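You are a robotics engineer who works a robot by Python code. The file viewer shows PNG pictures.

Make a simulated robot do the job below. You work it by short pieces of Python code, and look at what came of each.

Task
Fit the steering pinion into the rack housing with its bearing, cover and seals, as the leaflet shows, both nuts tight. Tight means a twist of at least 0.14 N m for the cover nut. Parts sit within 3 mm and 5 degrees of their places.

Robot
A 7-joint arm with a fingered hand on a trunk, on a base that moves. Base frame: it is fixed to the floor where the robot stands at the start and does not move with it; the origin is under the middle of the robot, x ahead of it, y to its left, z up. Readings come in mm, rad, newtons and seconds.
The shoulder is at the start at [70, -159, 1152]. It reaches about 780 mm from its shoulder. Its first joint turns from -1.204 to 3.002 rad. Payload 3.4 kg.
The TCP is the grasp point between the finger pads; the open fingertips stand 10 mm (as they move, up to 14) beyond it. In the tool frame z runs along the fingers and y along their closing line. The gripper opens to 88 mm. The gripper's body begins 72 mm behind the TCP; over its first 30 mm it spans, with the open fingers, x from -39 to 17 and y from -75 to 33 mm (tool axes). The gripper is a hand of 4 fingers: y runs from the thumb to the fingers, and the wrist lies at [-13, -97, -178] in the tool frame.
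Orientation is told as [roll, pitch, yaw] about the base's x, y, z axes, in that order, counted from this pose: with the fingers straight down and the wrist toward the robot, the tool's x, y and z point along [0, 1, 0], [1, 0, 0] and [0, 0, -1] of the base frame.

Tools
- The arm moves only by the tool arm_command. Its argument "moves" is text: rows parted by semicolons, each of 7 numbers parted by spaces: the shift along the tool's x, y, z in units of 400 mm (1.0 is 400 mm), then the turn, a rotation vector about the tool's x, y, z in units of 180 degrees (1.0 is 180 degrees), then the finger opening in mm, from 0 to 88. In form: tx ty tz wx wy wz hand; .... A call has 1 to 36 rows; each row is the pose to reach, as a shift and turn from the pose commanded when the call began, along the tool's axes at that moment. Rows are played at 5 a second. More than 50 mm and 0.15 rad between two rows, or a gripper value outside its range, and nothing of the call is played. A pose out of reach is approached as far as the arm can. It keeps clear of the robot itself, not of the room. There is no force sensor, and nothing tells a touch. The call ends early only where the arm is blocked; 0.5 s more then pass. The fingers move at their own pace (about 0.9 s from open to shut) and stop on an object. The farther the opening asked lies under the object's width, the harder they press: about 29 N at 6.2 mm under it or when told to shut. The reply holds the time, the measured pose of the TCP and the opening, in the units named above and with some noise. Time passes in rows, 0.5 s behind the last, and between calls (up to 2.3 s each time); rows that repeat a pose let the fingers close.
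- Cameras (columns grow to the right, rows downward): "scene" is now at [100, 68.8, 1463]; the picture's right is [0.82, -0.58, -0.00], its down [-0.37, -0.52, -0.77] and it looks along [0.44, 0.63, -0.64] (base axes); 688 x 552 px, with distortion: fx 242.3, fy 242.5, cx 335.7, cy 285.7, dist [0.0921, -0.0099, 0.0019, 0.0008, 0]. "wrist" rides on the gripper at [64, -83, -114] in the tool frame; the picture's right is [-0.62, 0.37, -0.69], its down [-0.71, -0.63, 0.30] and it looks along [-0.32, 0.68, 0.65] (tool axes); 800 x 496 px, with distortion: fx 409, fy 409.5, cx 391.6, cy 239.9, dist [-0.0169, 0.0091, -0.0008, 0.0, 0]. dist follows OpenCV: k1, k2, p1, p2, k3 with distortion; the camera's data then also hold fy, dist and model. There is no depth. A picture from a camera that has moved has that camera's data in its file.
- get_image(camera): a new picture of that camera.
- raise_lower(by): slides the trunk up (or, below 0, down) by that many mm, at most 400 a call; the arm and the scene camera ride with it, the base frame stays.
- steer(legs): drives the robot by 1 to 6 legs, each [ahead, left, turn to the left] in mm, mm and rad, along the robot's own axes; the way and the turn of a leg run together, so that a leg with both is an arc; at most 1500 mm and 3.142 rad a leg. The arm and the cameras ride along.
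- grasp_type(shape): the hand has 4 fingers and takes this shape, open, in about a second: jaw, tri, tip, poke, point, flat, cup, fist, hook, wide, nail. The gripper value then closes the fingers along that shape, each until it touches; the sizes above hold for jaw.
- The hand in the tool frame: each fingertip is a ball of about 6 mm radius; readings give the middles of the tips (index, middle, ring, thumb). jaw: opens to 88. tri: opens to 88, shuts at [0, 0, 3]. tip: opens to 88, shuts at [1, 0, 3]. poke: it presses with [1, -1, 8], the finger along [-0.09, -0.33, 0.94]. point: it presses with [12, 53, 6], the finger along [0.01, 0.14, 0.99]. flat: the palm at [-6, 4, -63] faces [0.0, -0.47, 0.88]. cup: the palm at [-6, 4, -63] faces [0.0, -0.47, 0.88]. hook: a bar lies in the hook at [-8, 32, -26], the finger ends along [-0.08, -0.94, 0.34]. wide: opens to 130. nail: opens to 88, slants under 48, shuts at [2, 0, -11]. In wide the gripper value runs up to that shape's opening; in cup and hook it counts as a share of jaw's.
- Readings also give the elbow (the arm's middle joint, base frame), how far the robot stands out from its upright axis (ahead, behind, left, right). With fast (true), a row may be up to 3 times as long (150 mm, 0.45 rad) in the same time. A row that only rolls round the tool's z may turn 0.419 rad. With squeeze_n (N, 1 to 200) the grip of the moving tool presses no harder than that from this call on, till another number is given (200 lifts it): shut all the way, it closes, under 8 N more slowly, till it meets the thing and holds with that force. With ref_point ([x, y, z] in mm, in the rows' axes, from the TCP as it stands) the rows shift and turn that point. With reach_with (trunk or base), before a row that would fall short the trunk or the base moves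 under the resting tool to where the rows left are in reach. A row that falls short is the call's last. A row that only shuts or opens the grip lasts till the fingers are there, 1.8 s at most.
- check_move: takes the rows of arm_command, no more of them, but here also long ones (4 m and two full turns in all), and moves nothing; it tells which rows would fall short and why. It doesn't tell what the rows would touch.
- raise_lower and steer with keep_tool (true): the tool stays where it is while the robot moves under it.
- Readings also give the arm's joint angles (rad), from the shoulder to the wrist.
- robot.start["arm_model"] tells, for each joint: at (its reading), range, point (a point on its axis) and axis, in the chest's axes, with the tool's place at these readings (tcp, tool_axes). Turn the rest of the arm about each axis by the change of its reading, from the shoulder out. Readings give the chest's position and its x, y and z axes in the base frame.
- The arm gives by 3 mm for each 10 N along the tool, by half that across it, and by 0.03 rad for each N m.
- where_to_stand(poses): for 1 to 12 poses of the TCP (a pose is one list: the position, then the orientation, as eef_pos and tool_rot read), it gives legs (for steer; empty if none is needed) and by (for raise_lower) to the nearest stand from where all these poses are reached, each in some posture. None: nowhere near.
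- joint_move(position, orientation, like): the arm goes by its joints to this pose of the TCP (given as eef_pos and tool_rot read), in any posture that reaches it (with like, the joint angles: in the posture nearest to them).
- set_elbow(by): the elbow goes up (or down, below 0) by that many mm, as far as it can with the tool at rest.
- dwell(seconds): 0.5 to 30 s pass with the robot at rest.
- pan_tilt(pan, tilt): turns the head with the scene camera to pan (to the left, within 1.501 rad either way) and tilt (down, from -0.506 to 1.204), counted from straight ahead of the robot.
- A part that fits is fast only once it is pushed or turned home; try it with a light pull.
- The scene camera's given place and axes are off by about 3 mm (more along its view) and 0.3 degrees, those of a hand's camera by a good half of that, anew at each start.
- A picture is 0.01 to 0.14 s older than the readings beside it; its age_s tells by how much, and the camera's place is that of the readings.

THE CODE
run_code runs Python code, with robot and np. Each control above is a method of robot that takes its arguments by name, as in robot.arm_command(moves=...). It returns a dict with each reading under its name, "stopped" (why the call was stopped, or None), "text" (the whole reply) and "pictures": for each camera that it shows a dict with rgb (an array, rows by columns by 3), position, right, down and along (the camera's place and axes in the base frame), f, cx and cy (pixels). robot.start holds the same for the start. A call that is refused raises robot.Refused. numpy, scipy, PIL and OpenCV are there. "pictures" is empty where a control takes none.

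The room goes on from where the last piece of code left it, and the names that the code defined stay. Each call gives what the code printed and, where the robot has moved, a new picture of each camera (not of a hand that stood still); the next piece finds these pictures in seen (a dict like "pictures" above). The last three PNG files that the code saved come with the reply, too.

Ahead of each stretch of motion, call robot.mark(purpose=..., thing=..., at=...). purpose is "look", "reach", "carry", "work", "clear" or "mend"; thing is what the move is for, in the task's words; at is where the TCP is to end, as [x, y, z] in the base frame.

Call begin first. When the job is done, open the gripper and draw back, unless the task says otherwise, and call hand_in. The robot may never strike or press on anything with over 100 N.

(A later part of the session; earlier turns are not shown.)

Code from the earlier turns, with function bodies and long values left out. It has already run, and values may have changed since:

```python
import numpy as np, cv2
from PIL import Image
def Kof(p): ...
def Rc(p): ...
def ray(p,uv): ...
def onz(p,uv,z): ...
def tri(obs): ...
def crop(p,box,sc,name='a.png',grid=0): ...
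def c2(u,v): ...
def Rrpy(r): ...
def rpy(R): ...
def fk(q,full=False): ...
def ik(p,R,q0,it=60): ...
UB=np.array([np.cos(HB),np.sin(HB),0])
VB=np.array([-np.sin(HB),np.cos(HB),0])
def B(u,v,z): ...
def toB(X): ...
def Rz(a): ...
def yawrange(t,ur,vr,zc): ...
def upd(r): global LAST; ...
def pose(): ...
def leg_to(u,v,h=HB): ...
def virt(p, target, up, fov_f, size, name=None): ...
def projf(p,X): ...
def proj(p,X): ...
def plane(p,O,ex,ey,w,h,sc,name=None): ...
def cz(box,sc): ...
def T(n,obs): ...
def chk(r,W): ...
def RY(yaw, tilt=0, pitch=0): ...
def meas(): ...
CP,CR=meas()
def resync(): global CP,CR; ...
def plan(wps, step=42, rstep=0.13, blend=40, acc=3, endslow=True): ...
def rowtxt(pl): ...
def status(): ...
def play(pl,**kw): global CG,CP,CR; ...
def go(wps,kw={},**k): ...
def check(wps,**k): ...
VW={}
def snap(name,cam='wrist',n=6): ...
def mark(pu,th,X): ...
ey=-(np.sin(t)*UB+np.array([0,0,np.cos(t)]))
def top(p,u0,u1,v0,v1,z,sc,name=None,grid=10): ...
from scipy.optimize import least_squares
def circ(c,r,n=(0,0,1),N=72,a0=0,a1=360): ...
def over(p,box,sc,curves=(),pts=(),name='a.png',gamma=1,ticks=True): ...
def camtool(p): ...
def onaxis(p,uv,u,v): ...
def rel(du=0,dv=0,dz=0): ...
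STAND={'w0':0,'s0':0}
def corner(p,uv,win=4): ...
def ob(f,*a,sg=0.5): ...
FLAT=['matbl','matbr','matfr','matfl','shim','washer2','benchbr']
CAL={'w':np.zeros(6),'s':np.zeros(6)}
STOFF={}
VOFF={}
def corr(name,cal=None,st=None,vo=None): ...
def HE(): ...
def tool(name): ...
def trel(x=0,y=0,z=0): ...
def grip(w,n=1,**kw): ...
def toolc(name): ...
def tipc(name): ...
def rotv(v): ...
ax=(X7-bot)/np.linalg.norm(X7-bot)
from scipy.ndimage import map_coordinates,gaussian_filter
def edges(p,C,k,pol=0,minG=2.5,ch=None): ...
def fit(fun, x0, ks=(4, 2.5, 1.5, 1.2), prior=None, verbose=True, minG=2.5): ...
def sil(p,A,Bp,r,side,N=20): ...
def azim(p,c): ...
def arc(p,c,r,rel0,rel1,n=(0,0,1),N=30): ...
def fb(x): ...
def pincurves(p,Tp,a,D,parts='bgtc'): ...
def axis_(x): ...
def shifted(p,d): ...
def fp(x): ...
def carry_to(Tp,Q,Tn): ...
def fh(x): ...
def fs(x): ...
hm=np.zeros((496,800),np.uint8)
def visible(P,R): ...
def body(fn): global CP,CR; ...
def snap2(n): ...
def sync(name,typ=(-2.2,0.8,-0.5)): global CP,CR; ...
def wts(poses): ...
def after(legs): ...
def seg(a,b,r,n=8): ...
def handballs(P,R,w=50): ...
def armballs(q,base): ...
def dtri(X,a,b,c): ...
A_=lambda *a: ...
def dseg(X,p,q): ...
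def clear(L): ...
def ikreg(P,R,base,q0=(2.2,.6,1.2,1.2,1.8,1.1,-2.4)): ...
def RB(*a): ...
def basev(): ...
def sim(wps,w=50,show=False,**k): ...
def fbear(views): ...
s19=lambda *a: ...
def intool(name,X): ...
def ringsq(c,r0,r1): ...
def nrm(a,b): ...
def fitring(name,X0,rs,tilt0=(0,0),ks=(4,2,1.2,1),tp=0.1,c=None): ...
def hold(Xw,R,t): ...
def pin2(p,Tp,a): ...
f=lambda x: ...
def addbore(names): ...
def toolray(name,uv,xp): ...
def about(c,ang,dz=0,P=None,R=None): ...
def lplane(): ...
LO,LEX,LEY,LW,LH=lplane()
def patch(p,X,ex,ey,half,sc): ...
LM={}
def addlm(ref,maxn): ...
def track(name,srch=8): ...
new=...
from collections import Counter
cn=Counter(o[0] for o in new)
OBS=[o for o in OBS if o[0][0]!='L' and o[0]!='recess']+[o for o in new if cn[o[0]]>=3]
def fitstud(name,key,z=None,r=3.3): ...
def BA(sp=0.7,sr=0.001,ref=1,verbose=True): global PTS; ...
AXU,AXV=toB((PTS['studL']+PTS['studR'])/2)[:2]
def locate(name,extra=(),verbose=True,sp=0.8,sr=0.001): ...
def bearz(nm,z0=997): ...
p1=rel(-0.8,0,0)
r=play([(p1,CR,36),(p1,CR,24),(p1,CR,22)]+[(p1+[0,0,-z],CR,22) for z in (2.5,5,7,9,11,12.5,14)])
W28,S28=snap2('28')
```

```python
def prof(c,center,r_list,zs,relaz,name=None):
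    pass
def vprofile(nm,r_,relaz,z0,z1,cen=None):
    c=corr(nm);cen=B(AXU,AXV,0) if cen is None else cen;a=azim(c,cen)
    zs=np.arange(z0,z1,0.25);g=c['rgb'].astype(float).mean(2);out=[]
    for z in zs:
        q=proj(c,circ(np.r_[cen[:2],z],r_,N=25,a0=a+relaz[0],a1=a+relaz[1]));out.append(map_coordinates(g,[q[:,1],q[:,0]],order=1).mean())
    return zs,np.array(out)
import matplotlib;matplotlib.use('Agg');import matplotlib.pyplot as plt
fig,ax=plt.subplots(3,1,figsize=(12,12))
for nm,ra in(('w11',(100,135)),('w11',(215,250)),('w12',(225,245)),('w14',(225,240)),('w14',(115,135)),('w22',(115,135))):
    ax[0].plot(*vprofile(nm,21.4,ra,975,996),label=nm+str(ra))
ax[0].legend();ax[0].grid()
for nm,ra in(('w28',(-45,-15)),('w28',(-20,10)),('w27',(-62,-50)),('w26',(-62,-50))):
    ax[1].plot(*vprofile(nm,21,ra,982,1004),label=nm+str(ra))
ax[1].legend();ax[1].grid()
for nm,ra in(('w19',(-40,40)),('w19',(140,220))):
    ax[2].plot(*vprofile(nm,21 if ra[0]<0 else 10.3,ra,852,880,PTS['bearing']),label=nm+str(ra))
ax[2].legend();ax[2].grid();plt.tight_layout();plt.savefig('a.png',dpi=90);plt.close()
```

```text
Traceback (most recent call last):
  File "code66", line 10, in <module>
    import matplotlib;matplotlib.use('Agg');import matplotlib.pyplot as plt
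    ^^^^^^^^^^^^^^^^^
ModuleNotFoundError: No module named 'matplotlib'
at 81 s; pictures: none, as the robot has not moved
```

```python
def unwrap(nm,r_,ra,z0,z1,cen=None,sc=12,gamma=0.8):
    c=corr(nm);cen=B(AXU,AXV,0) if cen is None else cen;a=azim(c,cen)+np.linspace(ra[0],ra[1],420);zs=np.arange(z1,z0,-1/sc)
    aa,zz=np.meshgrid(np.radians(a),zs);X=np.r_[cen[:2],0]+r_*(np.cos(aa)[...,None]*UB+np.sin(aa)[...,None]*VB);X[...,2]=zz
    m=projf(c,X).astype(np.float32);im=cv2.remap(c['rgb'],m[...,0],m[...,1],cv2.INTER_CUBIC);im=(255*(im/255.)**gamma).astype(np.uint8)
    for z in range(int(np.ceil(z0/2)*2),int(z1),2):
        y=int(round((z1-z)*sc));cv2.line(im,(0,y),(10,y),(255,0,0),1);cv2.line(im,(205,y),(215,y),(255,0,0),1);cv2.line(im,(410,y),(419,y),(255,0,0),1);cv2.putText(im,'%d'%z,(12,y+4),0,0.4,(255,0,0),1)
    cv2.putText(im,nm,(300,15),0,0.5,(0,0,255),1);return im
r1=np.hstack([unwrap('w11',21.4,(90,270),974,998),unwrap('w12',21.4,(90,270),974,998),unwrap('w14',21.4,(90,270),974,998),unwrap('w22',21.4,(90,270),974,998)])
r2=np.hstack([unwrap(n_,21,(-90,90),980,1004) for n_ in('w26','w27','w28')]+[unwrap('w19',21,(-90,90),854,878,PTS['bearing'])])
Image.fromarray(np.vstack([r1,r2])).save('a.png')
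```

```text
at 81 s; pictures: a.png
```

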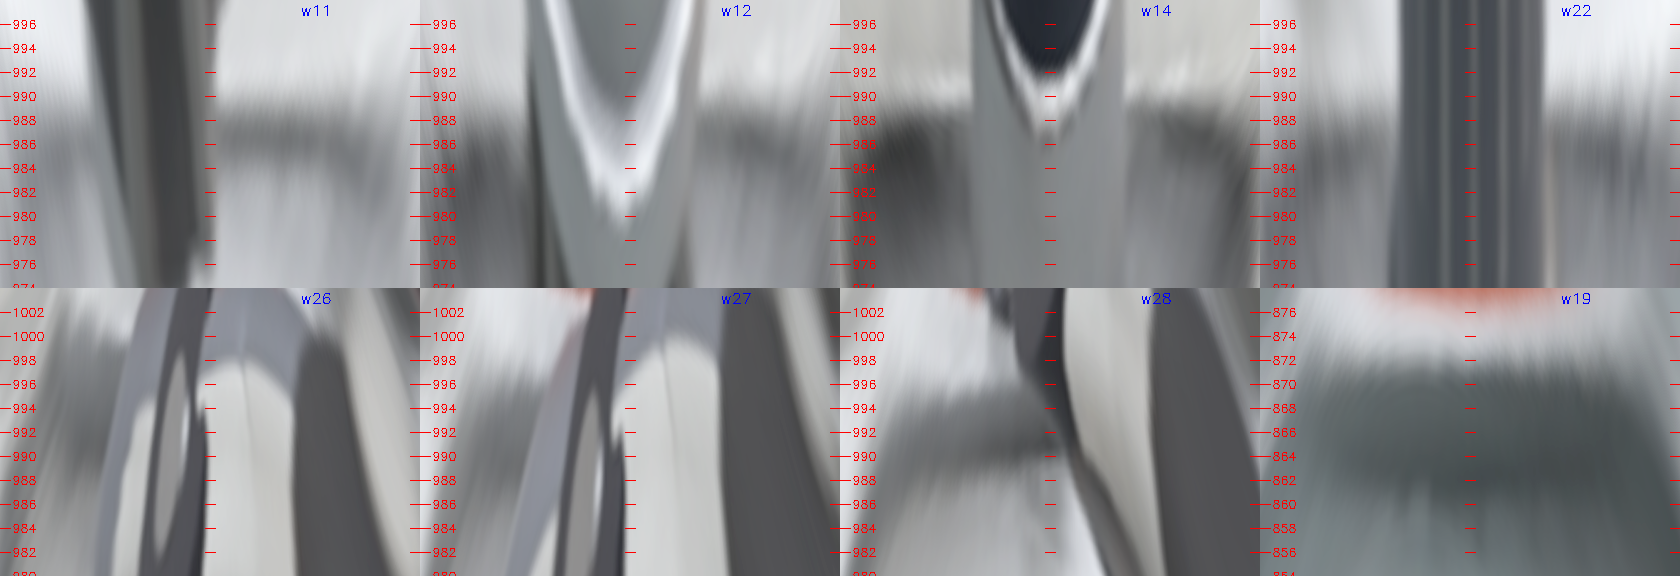

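```python
mark('work','bearing',rel(dz=-4))
r=play([(rel(dz=-z),CR,22) for z in (2,4)]);print(r['fingertips'])
W29,S29=snap2('29');c=locate('w29');bearz('w29');print(toB(toolc('w29')[0]))
Image.fromarray(np.hstack([unwrap(n_,21,(-90,90),980,1004,sc=20) for n_ in('w28','w29')])).save('b.png')
over(W29,(200,180,520,456),4,[],name='a.png',gamma=0.8)
```

```text
t 82.4 tcp [ 115.64  604.5  1004.2 ] meas-cmd [-0.18 -0.59 11.23] rot [0.0208, -0.0133, -0.0036] w 22.0 q [2.484, -0.237, 1.449, 2.021, 1.689, 1.644, 0.271] chest z 1071.2
[[1.5, 12.1, 2.1], [-6.7, -2.5, -44.9], [-21.4, -4.9, -50.5], [2.8, -15.6, 2.7]]
locate w29 16 rms 0.19 [-0.1934, 0.5829, -0.4089, -0.0001, -0.0001, -0.0]
fit [118.475, 608.895, 997.565] n [(31, 40), (40, 40), (26, 40), (37, 40)] med 0.11 sd [0.08, 0.05, 0.13]
[ 115.81  604.75 1004.69]
at 82 s; pictures: scene, wrist, b.png, a.png
```

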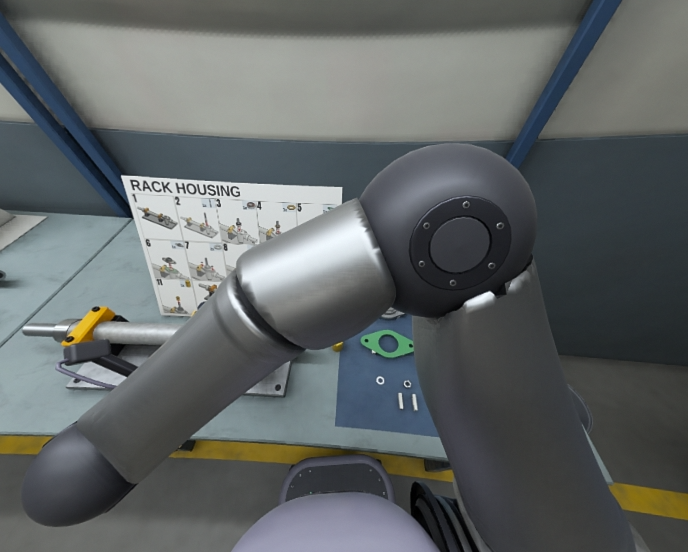

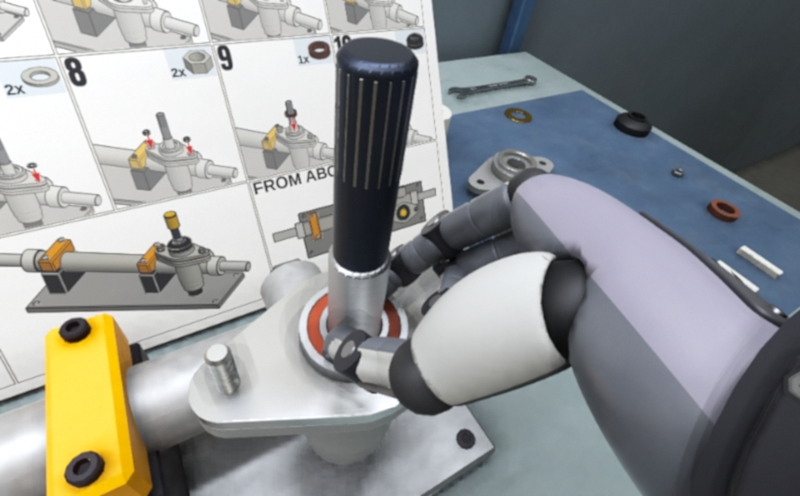

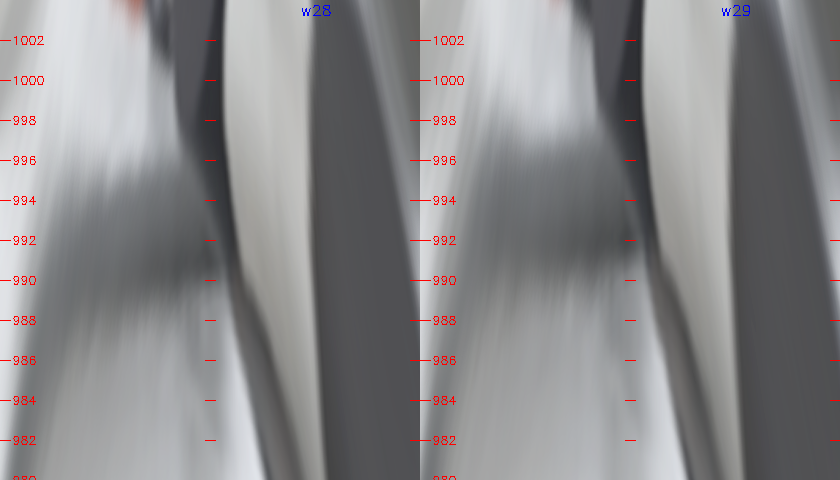

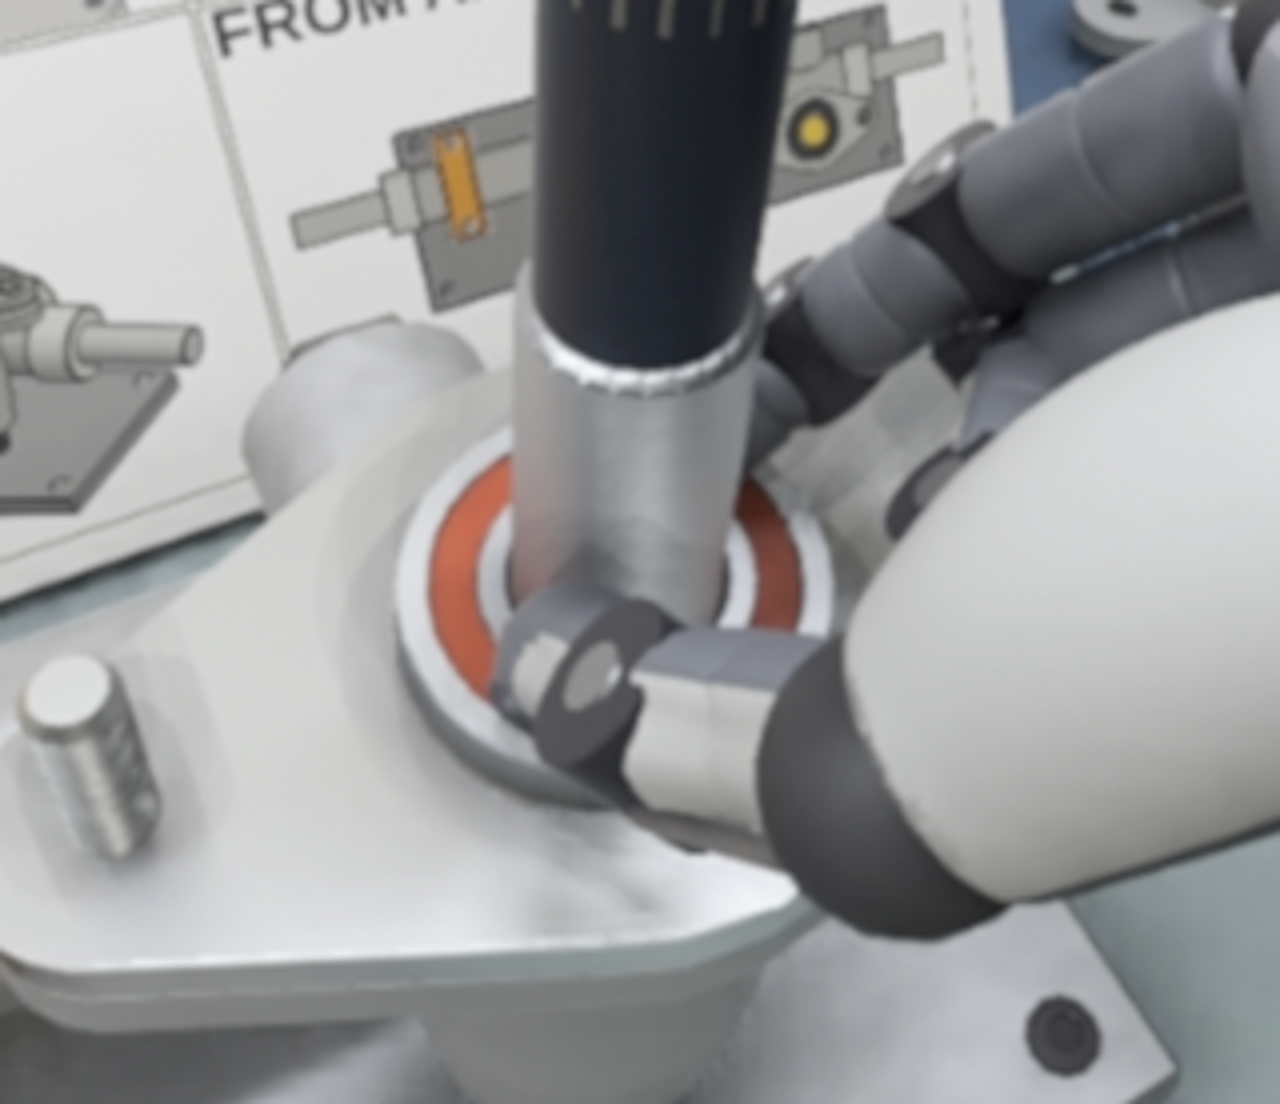

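```python
p1=rel(dz=20);p2=p1-CR[:,2]*75
Rs=RY(-25)
wp=[(p1,None,30),(p2,None,48),(B(170,470,1110),RY(-42,20),60),(B(385,205,935),Rs,88)]
sim(wp,blend=[6,30,80],show=True);check(wp,blend=[6,30,80])
```

```text
[ 115.82  605.09 1006.49] (307, 101, 152, -1, 153, 0) [ 2.48 -0.22  1.45  2.01  1.7   1.64  0.23]
[ 105.28  596.87 1029.22] (321, 119, 170, 9, 153, 0) [ 2.53 -0.18  1.51  2.03  1.76  1.68  0.21]
[  87.23  579.24 1060.67] (342, 150, 199, 30, 153, 0) [ 2.59 -0.1   1.6   2.07  1.84  1.73  0.18]
[ 100.58  550.04 1080.41] (346, 153, 194, 33, 153, 0) [2.57 0.06 1.61 2.12 1.86 1.75 0.01]
[ 126.19  520.51 1091.3 ] (334, 150, 176, 47, 153, 0) [ 2.53  0.22  1.58  2.15  1.84  1.76 -0.21]
[ 152.25  490.15 1097.52] (317, 154, 154, 76, 153, 0) [ 2.49  0.36  1.55  2.15  1.82  1.77 -0.43]
[ 178.26  459.26 1094.66] (295, 160, 127, 109, 153, 0) [ 2.45  0.48  1.51  2.16  1.77  1.77 -0.62]
[ 202.89  429.43 1082.7 ] (266, 167, 102, 131, 153, 0) [ 2.4   0.6   1.46  2.2   1.69  1.76 -0.75]
[ 225.78  401.25 1064.6 ] (237, 175, 86, 142, 153, 0) [ 2.35  0.71  1.41  2.23  1.59  1.74 -0.87]
[ 248.52  373.21 1046.08] (210, 189, 87, 134, 153, 0) [ 2.3   0.81  1.36  2.23  1.49  1.71 -1.  ]
[ 271.27  345.18 1027.57] (186, 209, 95, 117, 153, 0) [ 2.25  0.9   1.31  2.22  1.4   1.67 -1.13]
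[ 294.02  317.14 1009.06] (168, 232, 100, 97, 153, 0) [ 2.21  0.97  1.26  2.18  1.32  1.61 -1.27]
[316.76 289.11 990.54] (156, 216, 88, 76, 153, 0) [ 2.17  1.03  1.22  2.13  1.25  1.55 -1.4 ]
[339.51 261.07 972.03] (150, 194, 84, 59, 153, 0) [ 2.14  1.07  1.17  2.05  1.2   1.48 -1.53]
[362.25 233.04 953.51] (153, 175, 90, 51, 153, 0) [ 2.1   1.1   1.14  1.96  1.16  1.4  -1.66]
[377.42 214.35 941.17] (159, 165, 99, 56, 153, 0) [ 2.07  1.1   1.12  1.89  1.14  1.34 -1.74]
[385. 205. 935.] (163, 160, 106, 61, 153, 0) [ 2.06  1.1   1.11  1.85  1.14  1.31 -1.78]
min clear arm(leaf,obj) hand(leaf,obj) armz [150 101  84  -1 153] ikerr 0 q [ 2.06  1.1   1.11  1.85  1.14  1.31 -1.78]
17 rows: every row is in reach
fingertips at the last pose, as now bent (base frame): [[813.0, 391.0, 932.0], [797.0, 383.0, 979.0], [794.0, 369.0, 985.0], [785.0, 394.0, 932.0]]
at 82 s; pictures: scene, wrist
```

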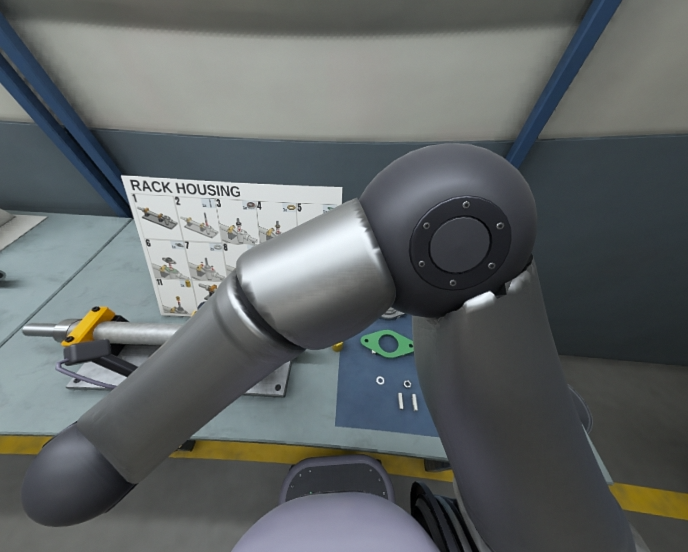

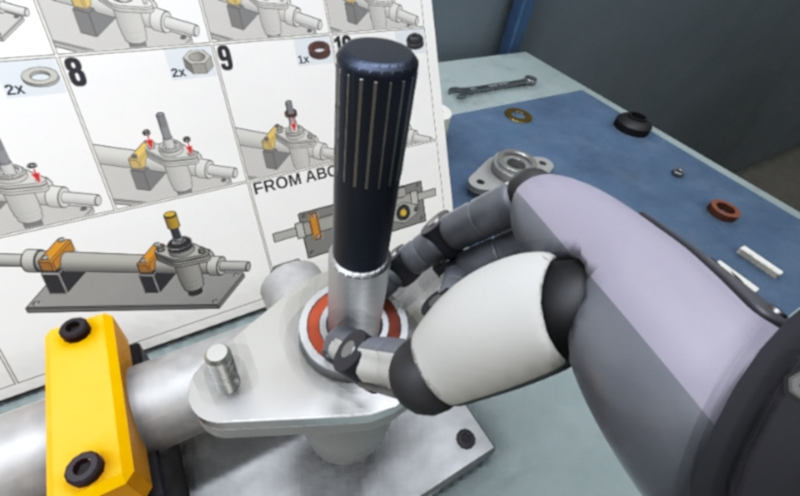

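```python
mark('clear','bearing',p2)
r=go([(p1,None,30),(p2,None,48)],blend=6,step=[10,30],endslow=True)
W30,S30=snap2('30')
mark('reach','shim',B(385,205,935))
r=go(wp[2:],blend=80)
r=upd(robot.grasp_type(shape='nail'));CG=88;print(r['fingertips'])
W31,S31=snap2('31')
over(W30,(200,220,520,496),4,[],name='a.png',gamma=0.8)
```

```text
t 84.4 tcp [  79.79  578.49 1070.2 ] meas-cmd [ 1.53  2.71 -0.69] rot [0.0054, -0.0002, -0.0006] w 46.4 q [2.583, -0.093, 1.649, 2.07, 1.862, 1.775, 0.19] chest z 1072.1
t 88.8 tcp [385.83 206.91 934.7 ] meas-cmd [ 0.83  1.91 -0.3 ] rot [0.0029, -0.0012, 0.0013] w 85.5 q [2.19, 1.065, 0.939, 1.864, 1.182, 1.253, -1.744] chest z 1071.6
[[0.4, 46.9, 1.9], [-7.0, -3.0, -40.0], [-20.8, -6.0, -47.1], [-0.2, -49.6, 1.0]]
at 90 s; pictures: scene, wrist, a.png
```

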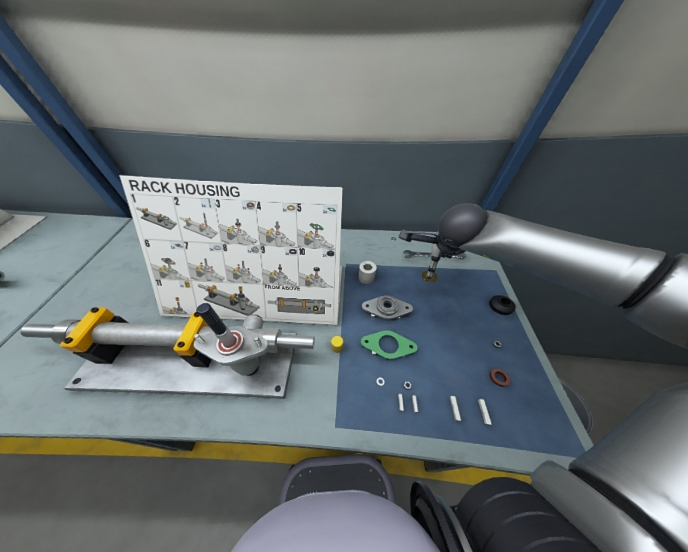

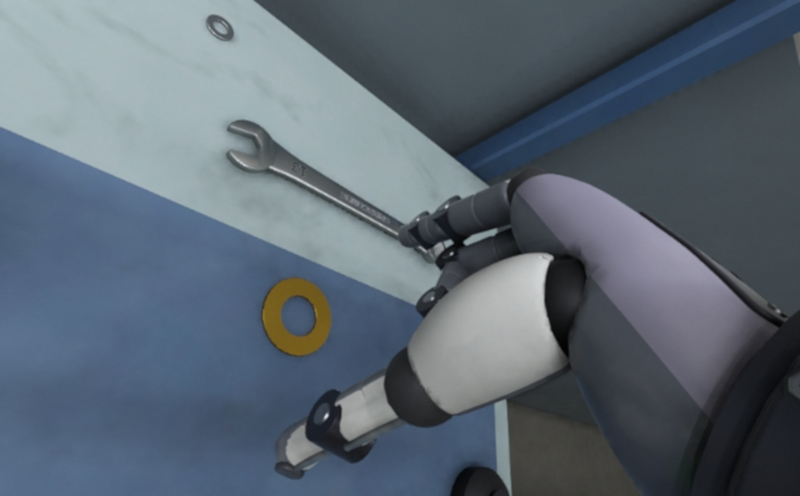

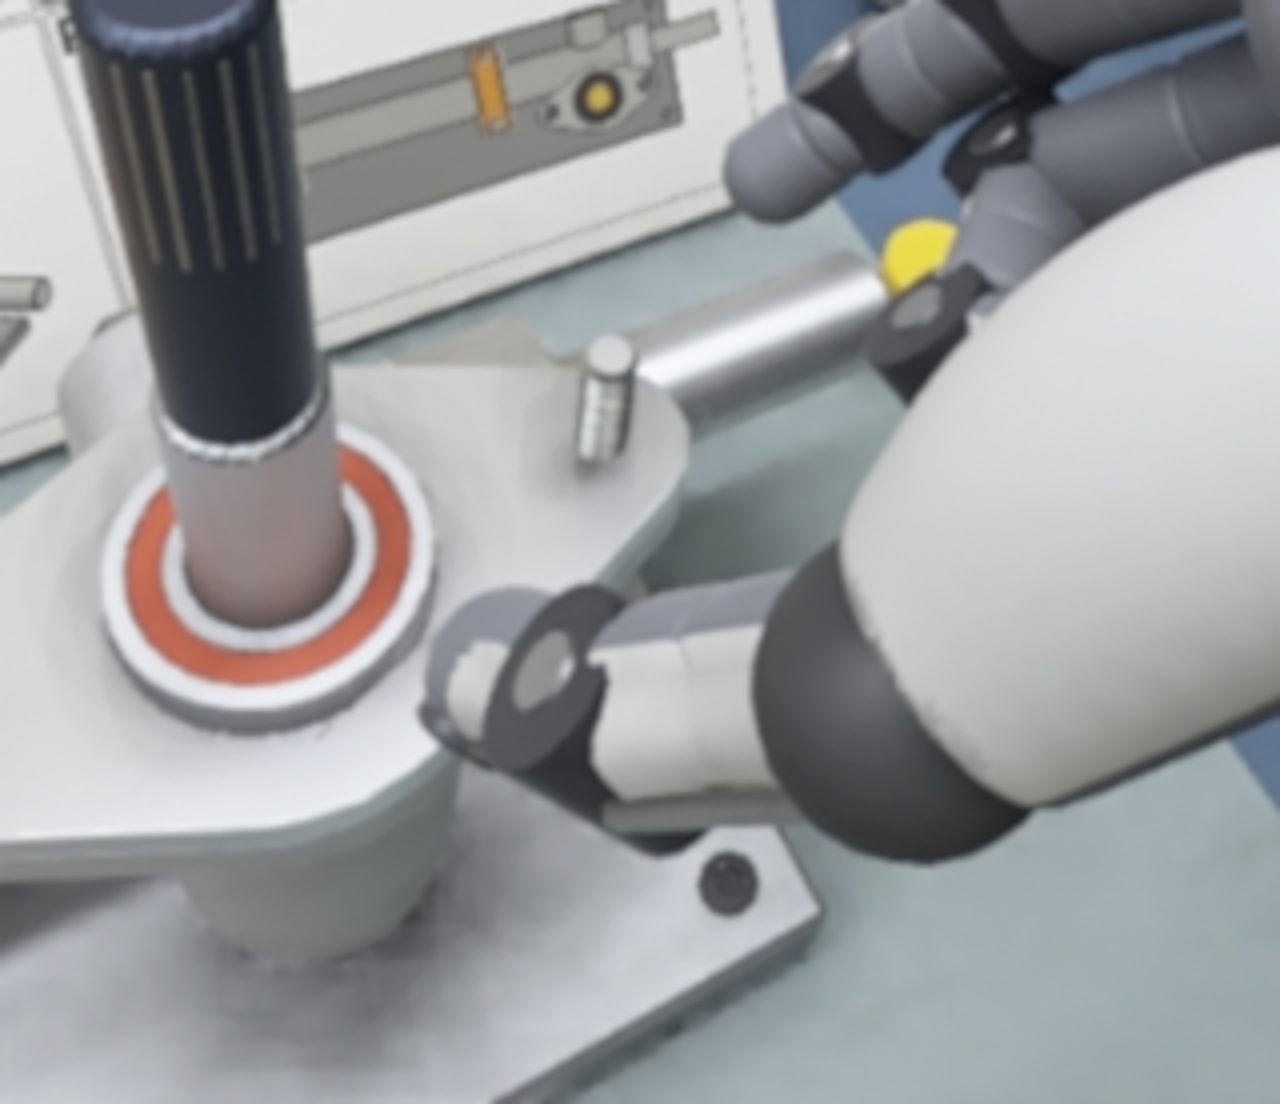

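```python
ob('studR','w30',cz((200,220),4)(610,356),sg=0.4);ob('platescrew','w30',cz((200,220),4)(728,883),sg=0.5);OBS+=[o for o in track('w30') if cn[o[0]]>=3]
c=corr('w31')
x=fit(lambda x:[(c,circ(B(x[0],x[1],862.7),x[2]),0),(c,circ(B(x[0],x[1],862.7),x[3]),0)],[*toB(onz(c,(297.5,316),862.7))[:2],20.5,10.5],ks=(3,1.5,1))
ob('shim','w31',proj(c,B(x[0],x[1],862.7))[0],sg=0.3);ob('washer2','w31',(220,27.5),sg=0.5)
BA()
bearz('w30')
c=corr('w31');over(c,(240,260,360,380),8,[circ(PTS['shim'],x[2]),circ(PTS['shim'],x[3])],name='a.png');print(toB(toolc('w31')[0])-toB(CP))
```

```text
fit [403.046, 194.646, 20.33, 10.707] n [(71, 72), (72, 72)] med 0.14 sd [0.03, 0.04, 0.04, 0.04]
cost 152.8783796369658 1256 {'w': [-0.1475, 0.72, 1.5136, -0.0005, -0.001, 0.0005], 's': [2.094, -5.6975, -4.4501, 0.0017, -0.0013, 0.006]} [0.5236, 0.5552, 0.8559, 0.0006, 0.0007, 0.001] {0: [0.0688, -0.6993, -0.0013], 2: [0.0091, 0.2632, -0.0001], 3: [0.1114, -0.082, -0.0003]}
bearing [480.58 531.94 871.69] | benchbr [592.31  -2.1  861.35] | captop [178.77 434.   893.12] | clampB [187.77 708.34 962.66] | clampF [125.14 708.5  963.94] | coverL [285.2  367.25 876.15] | coverR [284.74 271.46 876.97] | gasketL [193.42 369.24 870.11] | leafbl [237.18 857.4  863.28] | leafbr [232.6  436.97 865.96] | leaftr [ 383.22  435.75 1126.32] | matbl [437.29 425.84 861.44] | matbr [434.47  16.18 861.68] | matfl [ 27.98 429.28 861.51] | matfr [ 25.61  19.27 861.49] | nut2 [212.27  89.17 866.01] | pintop [ 388.65  365.67 1047.34] | platescrew [ 82.35 543.78 875.22] | seal [140.57 110.72 868.01] | shim [402.79 194.05 862.1 ] | standcorner [424.4  435.28 864.12] | studL [ 119.16  656.77 1011.76] | studR [ 118.5   560.59 1012.13] | washer1 [112.06 342.78 863.72] | washer2 [552.23 279.79 862.  ] | 
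[('leafbr', 'w11', [-2.2, -0.3])]
voff rms [0.4917, 0.505, 0.4021, 0.0005, 0.0005, 0.0003]
fit [118.271, 608.922, 997.608] n [(40, 40), (40, 40), (40, 40), (40, 40)] med 0.12 sd [0.13, 0.03, 0.24]
[ 0.85  1.27 -0.27]
at 90 s; pictures: a.png
```

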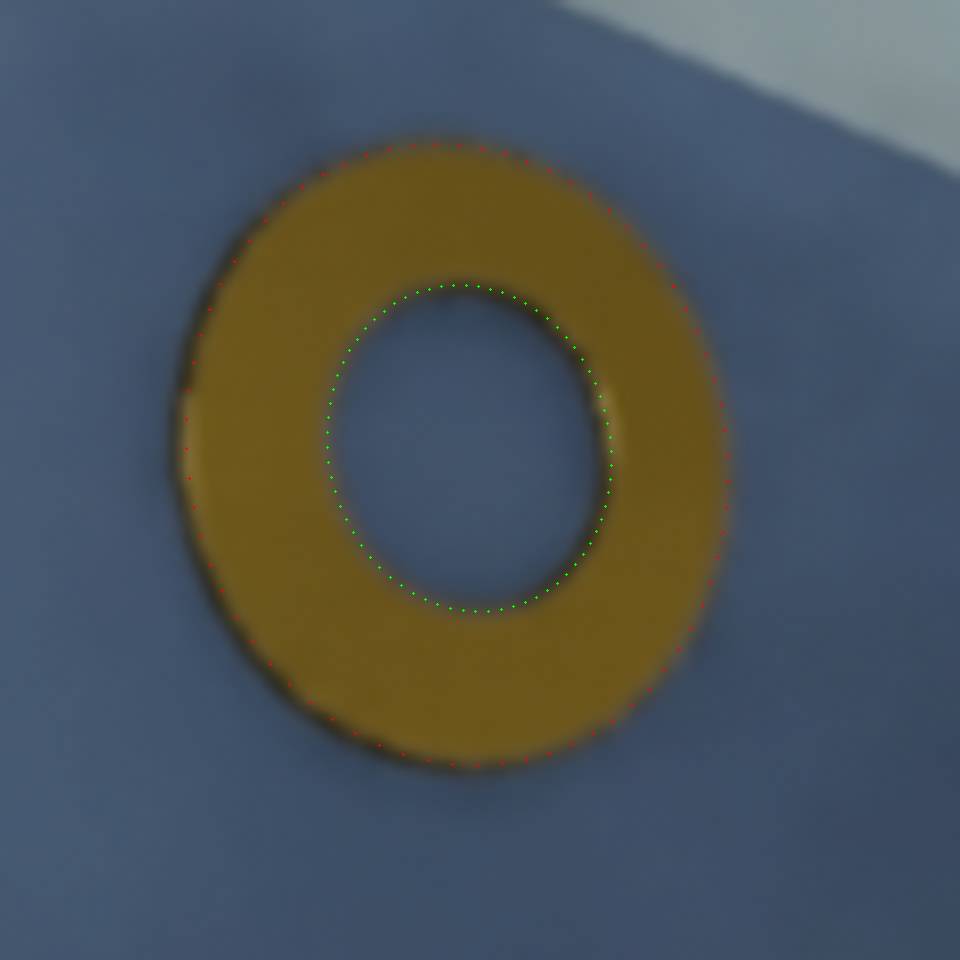

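```python
def off(name): return toolc(name)[0]-VW[name]['CP']
P=PTS['shim'].copy();P[2]=882;P=P-off('w31')
mark('reach','shim',P)
r=go([(P,None,48)],step=25);print(r['fingertips'])
W32,S32=snap2('32')
c=corr('w32');over(c,(250,220,470,440),5,tipc('w32')+[circ(PTS['shim'],20.4)],name='a.png',gamma=0.7)
```

```text
t 91.3 tcp [401.97 194.38 880.9 ] meas-cmd [ 0.04  1.6  -1.37] rot [0.0029, -0.0012, 0.0013] w 44.3 q [2.056, 1.051, 0.916, 1.792, 1.091, 1.131, -1.709] chest z 1071.6
[[1.0, 26.0, -9.8], [-7.0, -3.0, -40.0], [-20.8, -6.0, -47.1], [0.7, -27.4, -10.7]]
at 91 s; pictures: scene, wrist, a.png
```

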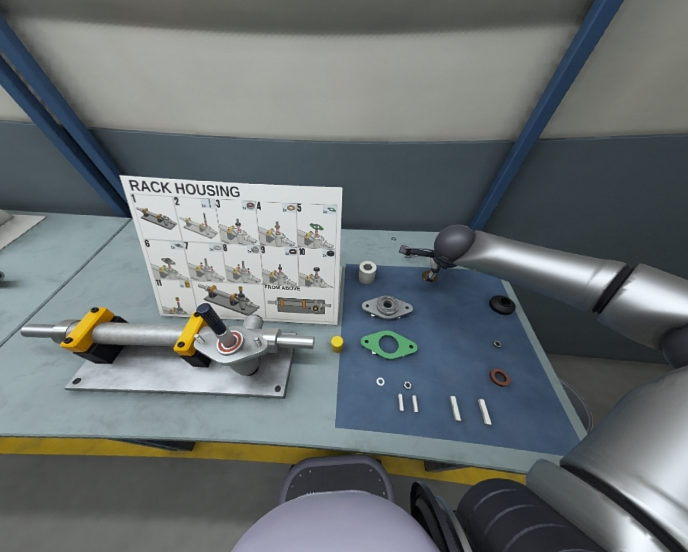

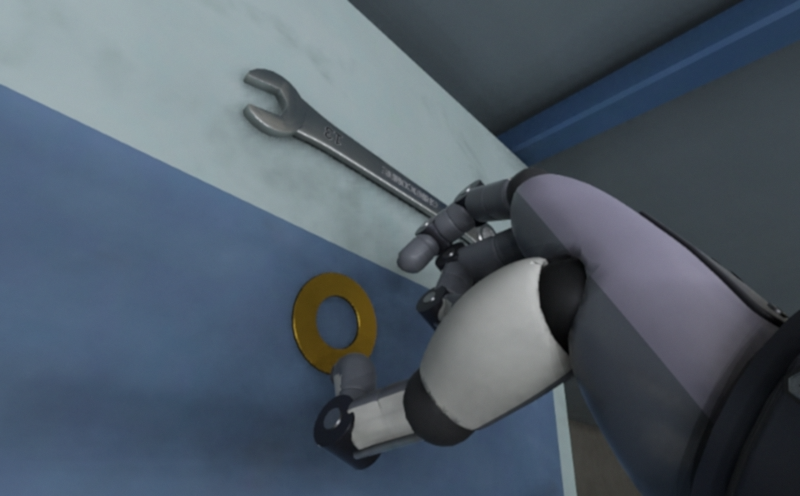

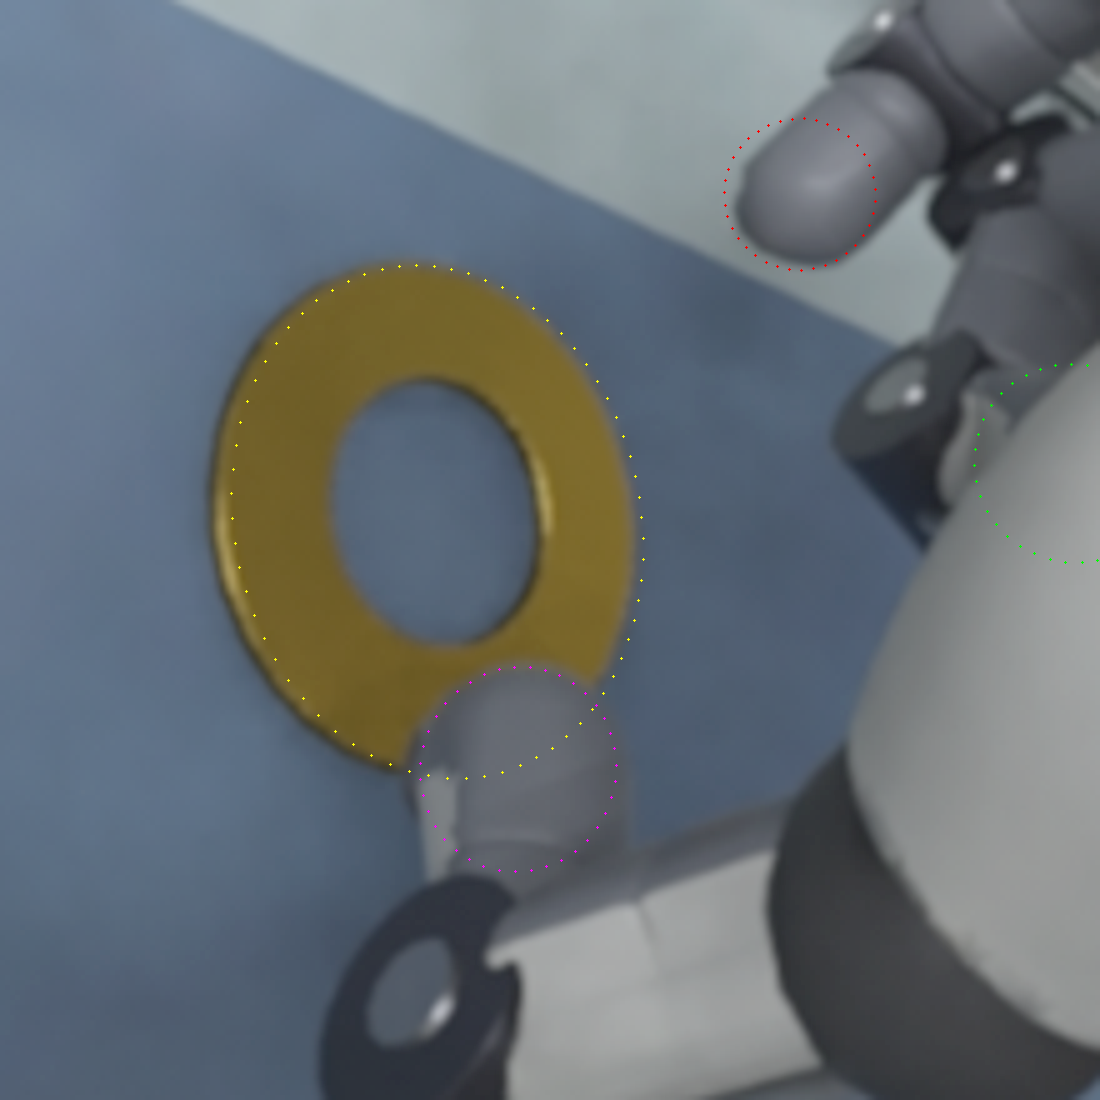

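```python
c=corr('w32')
x=fit(lambda x:[(c,arc(c,B(*x[:3]),20.35,70,330,N=60),0),(c,circ(B(*x[:3]),10.7),0)],[*toB(onz(c,(337,322.5),862.1))],ks=(3,1.5,1),prior=lambda y:(y[2]-862.1)*1.0)
P,R=toolc('w32');Xs=B(*x);print(toB(P),R.T@(Xs-P))
mid=P+R@np.array([0.9,-0.7,-10.3]);d=Xs-mid;print(d@UB,d@VB,d[2])
# ball centre 6 above the mat (shim top - 1.6)
dz=(Xs[2]-1.6+6)-mid[2];print(dz)
p1=CP+np.r_[d[:2],0]
mark('reach','shim',p1+[0,0,dz-1])
r=play([(p1+[0,0,dz*f],CR,48) for f in(.2,.5,.75,.9,1)]+[(p1+[0,0,dz-1],CR,48)]);print(r['fingertips'])
W33,S33=snap2('33')
c=corr('w33');over(c,(290,200,480,440),5,[],name='a.png',gamma=0.7);print(toB(toolc('w33')[0])-toB(CP))
```

```text
fit [402.814, 195.044, 861.917] n [(40, 60), (63, 72)] med 0.13 sd [0.09, 0.14, 0.2]
[402.4  194.82 880.26] [ 0.32  0.27 18.34]
0.6905275267962511 -0.8531078848886934 -28.641935380685027
-24.24193538068505
t 93.1 tcp [402.42 193.57 856.1 ] meas-cmd [-0.21  1.65 -0.93] rot [0.0029, -0.0012, 0.0013] w 48.2 q [2.009, 1.038, 0.894, 1.778, 1.045, 1.084, -1.665] chest z 1071.7
[[0.5, 30.6, -11.0], [-7.0, -3.0, -40.0], [-20.9, -6.3, -45.9], [-0.6, -30.9, -11.4]]
[ 0.95  0.99 -0.15]
at 93 s; pictures: scene, wrist, a.png
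```

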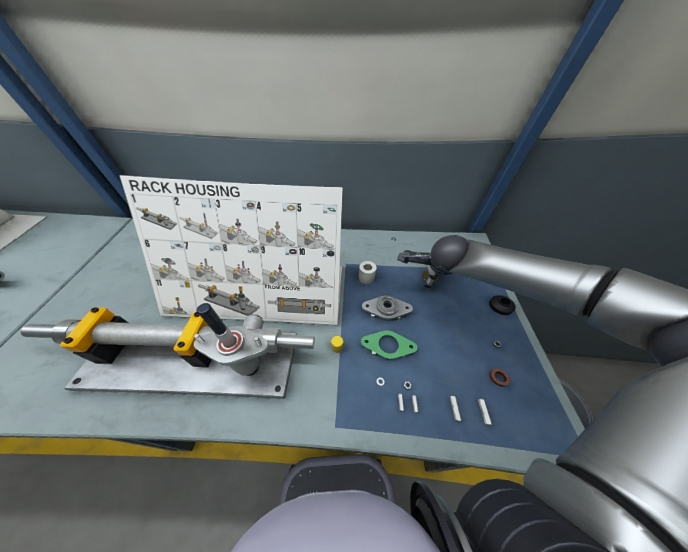

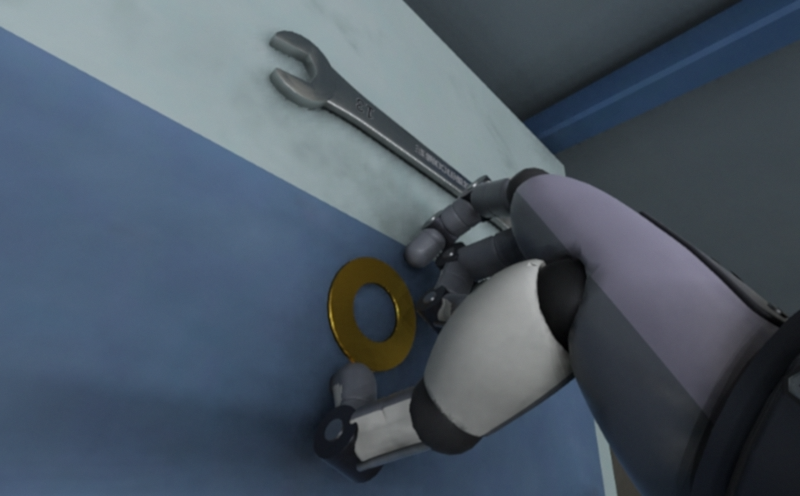

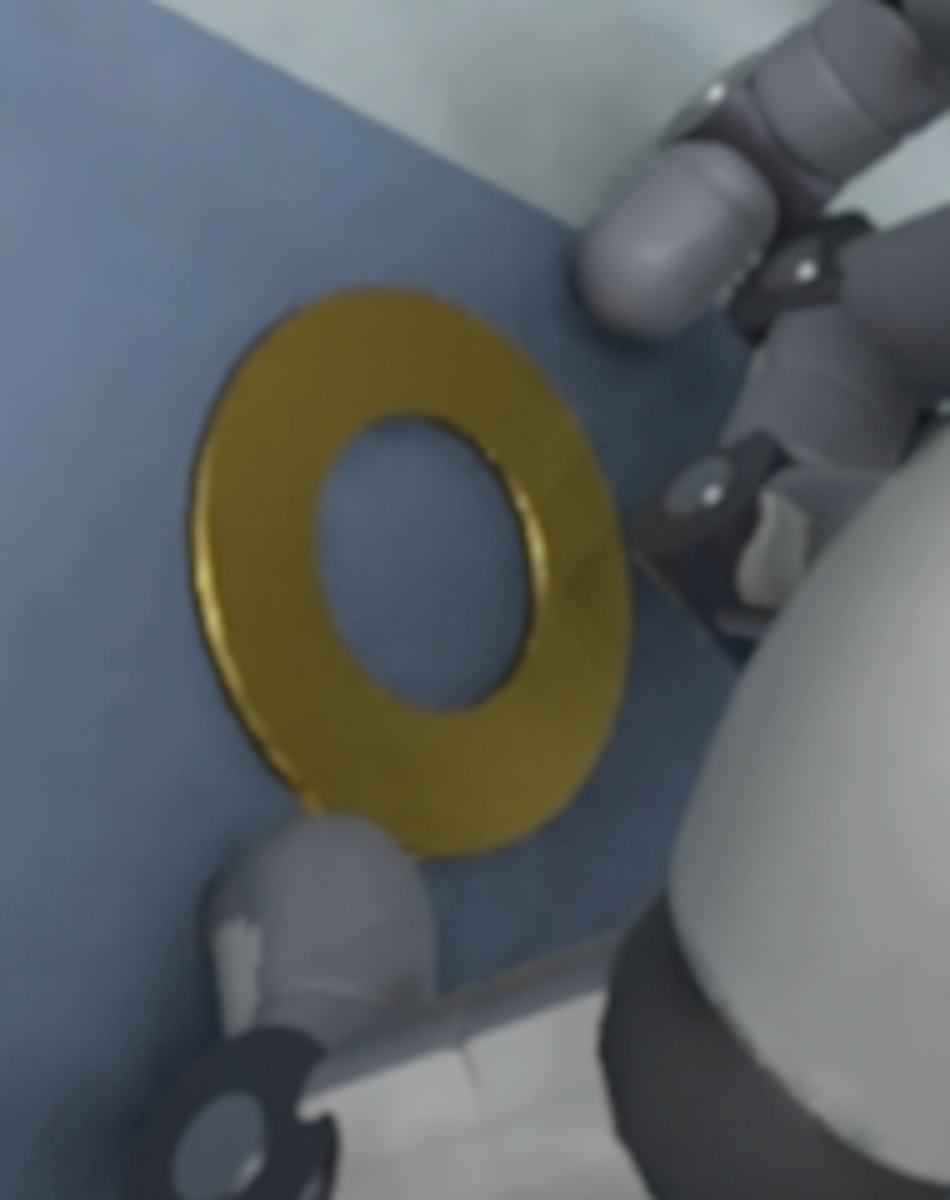

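```python
def fitshim(name,X0,free=False,arcs=((20.35,20,320),(10.7,0,360))):
    c=corr(name)
    f=lambda x:[(c,arc(c,B(*x[:3]),r_,a0,a1,nrm(*x[3:5]),N=60),0) for r_,a0,a1 in arcs]
    x=fit(f,[*toB(X0),0,0],ks=(4,2,1.2,1),prior=lambda y:y[3:5]*(0.03 if free else 3));P,R=toolc(name);X=B(*x[:3]);n=nrm(*x[3:5]);print('in tool',R.T@(X-P),R.T@n);return X,n,[k[1] for k in f(x)]
X,n,_=fitshim('w33',Xs,arcs=((20.35,-20,0),(20.35,75,340),(10.7,0,360)))
r=play([(rel(dz=-1.3),CR,48),(rel(dz=-2.5),CR,48)]);print(r['fingertips'])
W34,S34=snap2('34');X,n,_=fitshim('w34',Xs,arcs=((20.35,-20,0),(20.35,75,340),(10.7,0,360)))
```

```text
fit [402.936, 194.5, 862.935, 0.033, 1.698] n [(60, 60), (53, 60), (43, 60)] med 0.12 sd [0.1, 0.16, 0.2, 0.14, 0.31]
in tool [ 1.18 -1.24 -6.06] [ 0.02 -0.01 -1.  ]
t 93.7 tcp [402.43 193.89 855.9 ] meas-cmd [-0.2   1.96  1.37] rot [0.0031, 0.0008, 0.0013] w 48.2 q [2.007, 1.035, 0.894, 1.775, 1.049, 1.082, -1.665] chest z 1072.1
[[0.5, 30.6, -11.0], [-7.0, -3.0, -40.0], [-20.9, -6.3, -45.9], [-0.6, -30.9, -11.4]]
fit [402.845, 194.499, 862.985, 0.01, 1.646] n [(60, 60), (52, 60), (41, 60)] med 0.13 sd [0.1, 0.17, 0.2, 0.13, 0.32]
in tool [ 0.89 -1.13 -6.28] [ 0.02 -0.01 -1.  ]
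at 94 s; pictures: scene, wrist
```

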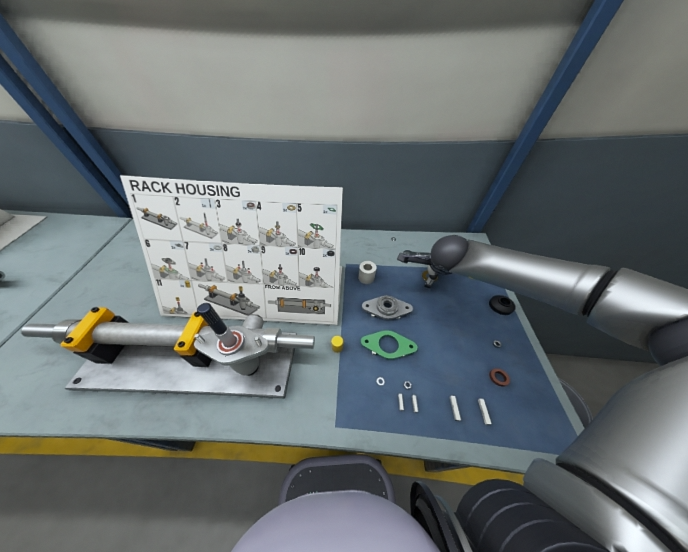

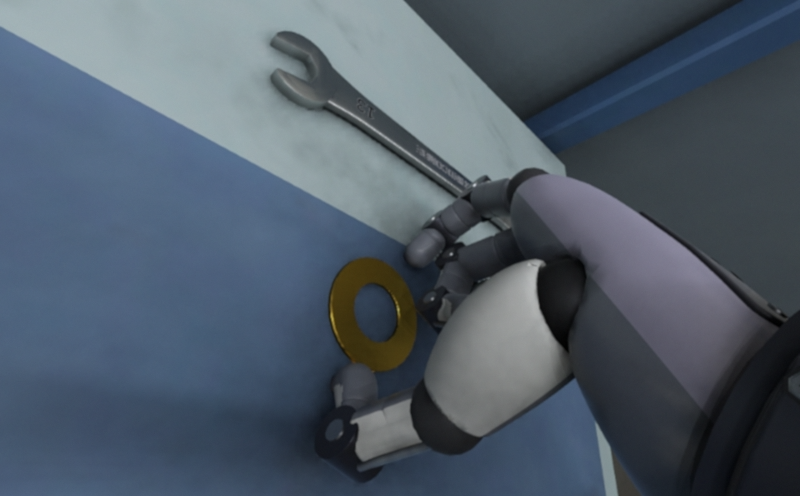

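```python
p=rel(dz=2.0)
r=play([(p,CR,48),(p,CR,0)],squeeze_n=5);print(r['fingertips'])
W35,S35=snap2('35');X,n,cv_=fitshim('w35',Xs,True,arcs=((20.35,-10,0),(20.35,80,150),(20.35,230,340),(10.7,0,360)))
c=corr('w35');over(c,(290,200,480,440),5,cv_,name='a.png',gamma=0.7)
```

```text
t 95.3 tcp [401.73 194.58 855.7 ] meas-cmd [-0.9   2.65 -0.83] rot [0.0028, -0.0022, 0.0013] w 34.3 q [2.007, 1.035, 0.892, 1.778, 1.044, 1.082, -1.662] chest z 1071.4
[[0.5, 23.1, -11.0], [-7.4, -2.8, -44.0], [-21.4, -6.1, -50.2], [1.1, -25.2, -11.2]]
fit [402.436, 194.667, 862.958, 1.395, 1.746] n [(60, 60), (60, 60), (46, 60), (35, 60)] med 0.11 sd [0.06, 0.13, 0.14, 0.41, 0.24]
in tool [ 0.99 -0.92 -7.01] [ 0.02  0.01 -1.  ]
at 95 s; pictures: scene, wrist, a.png
```

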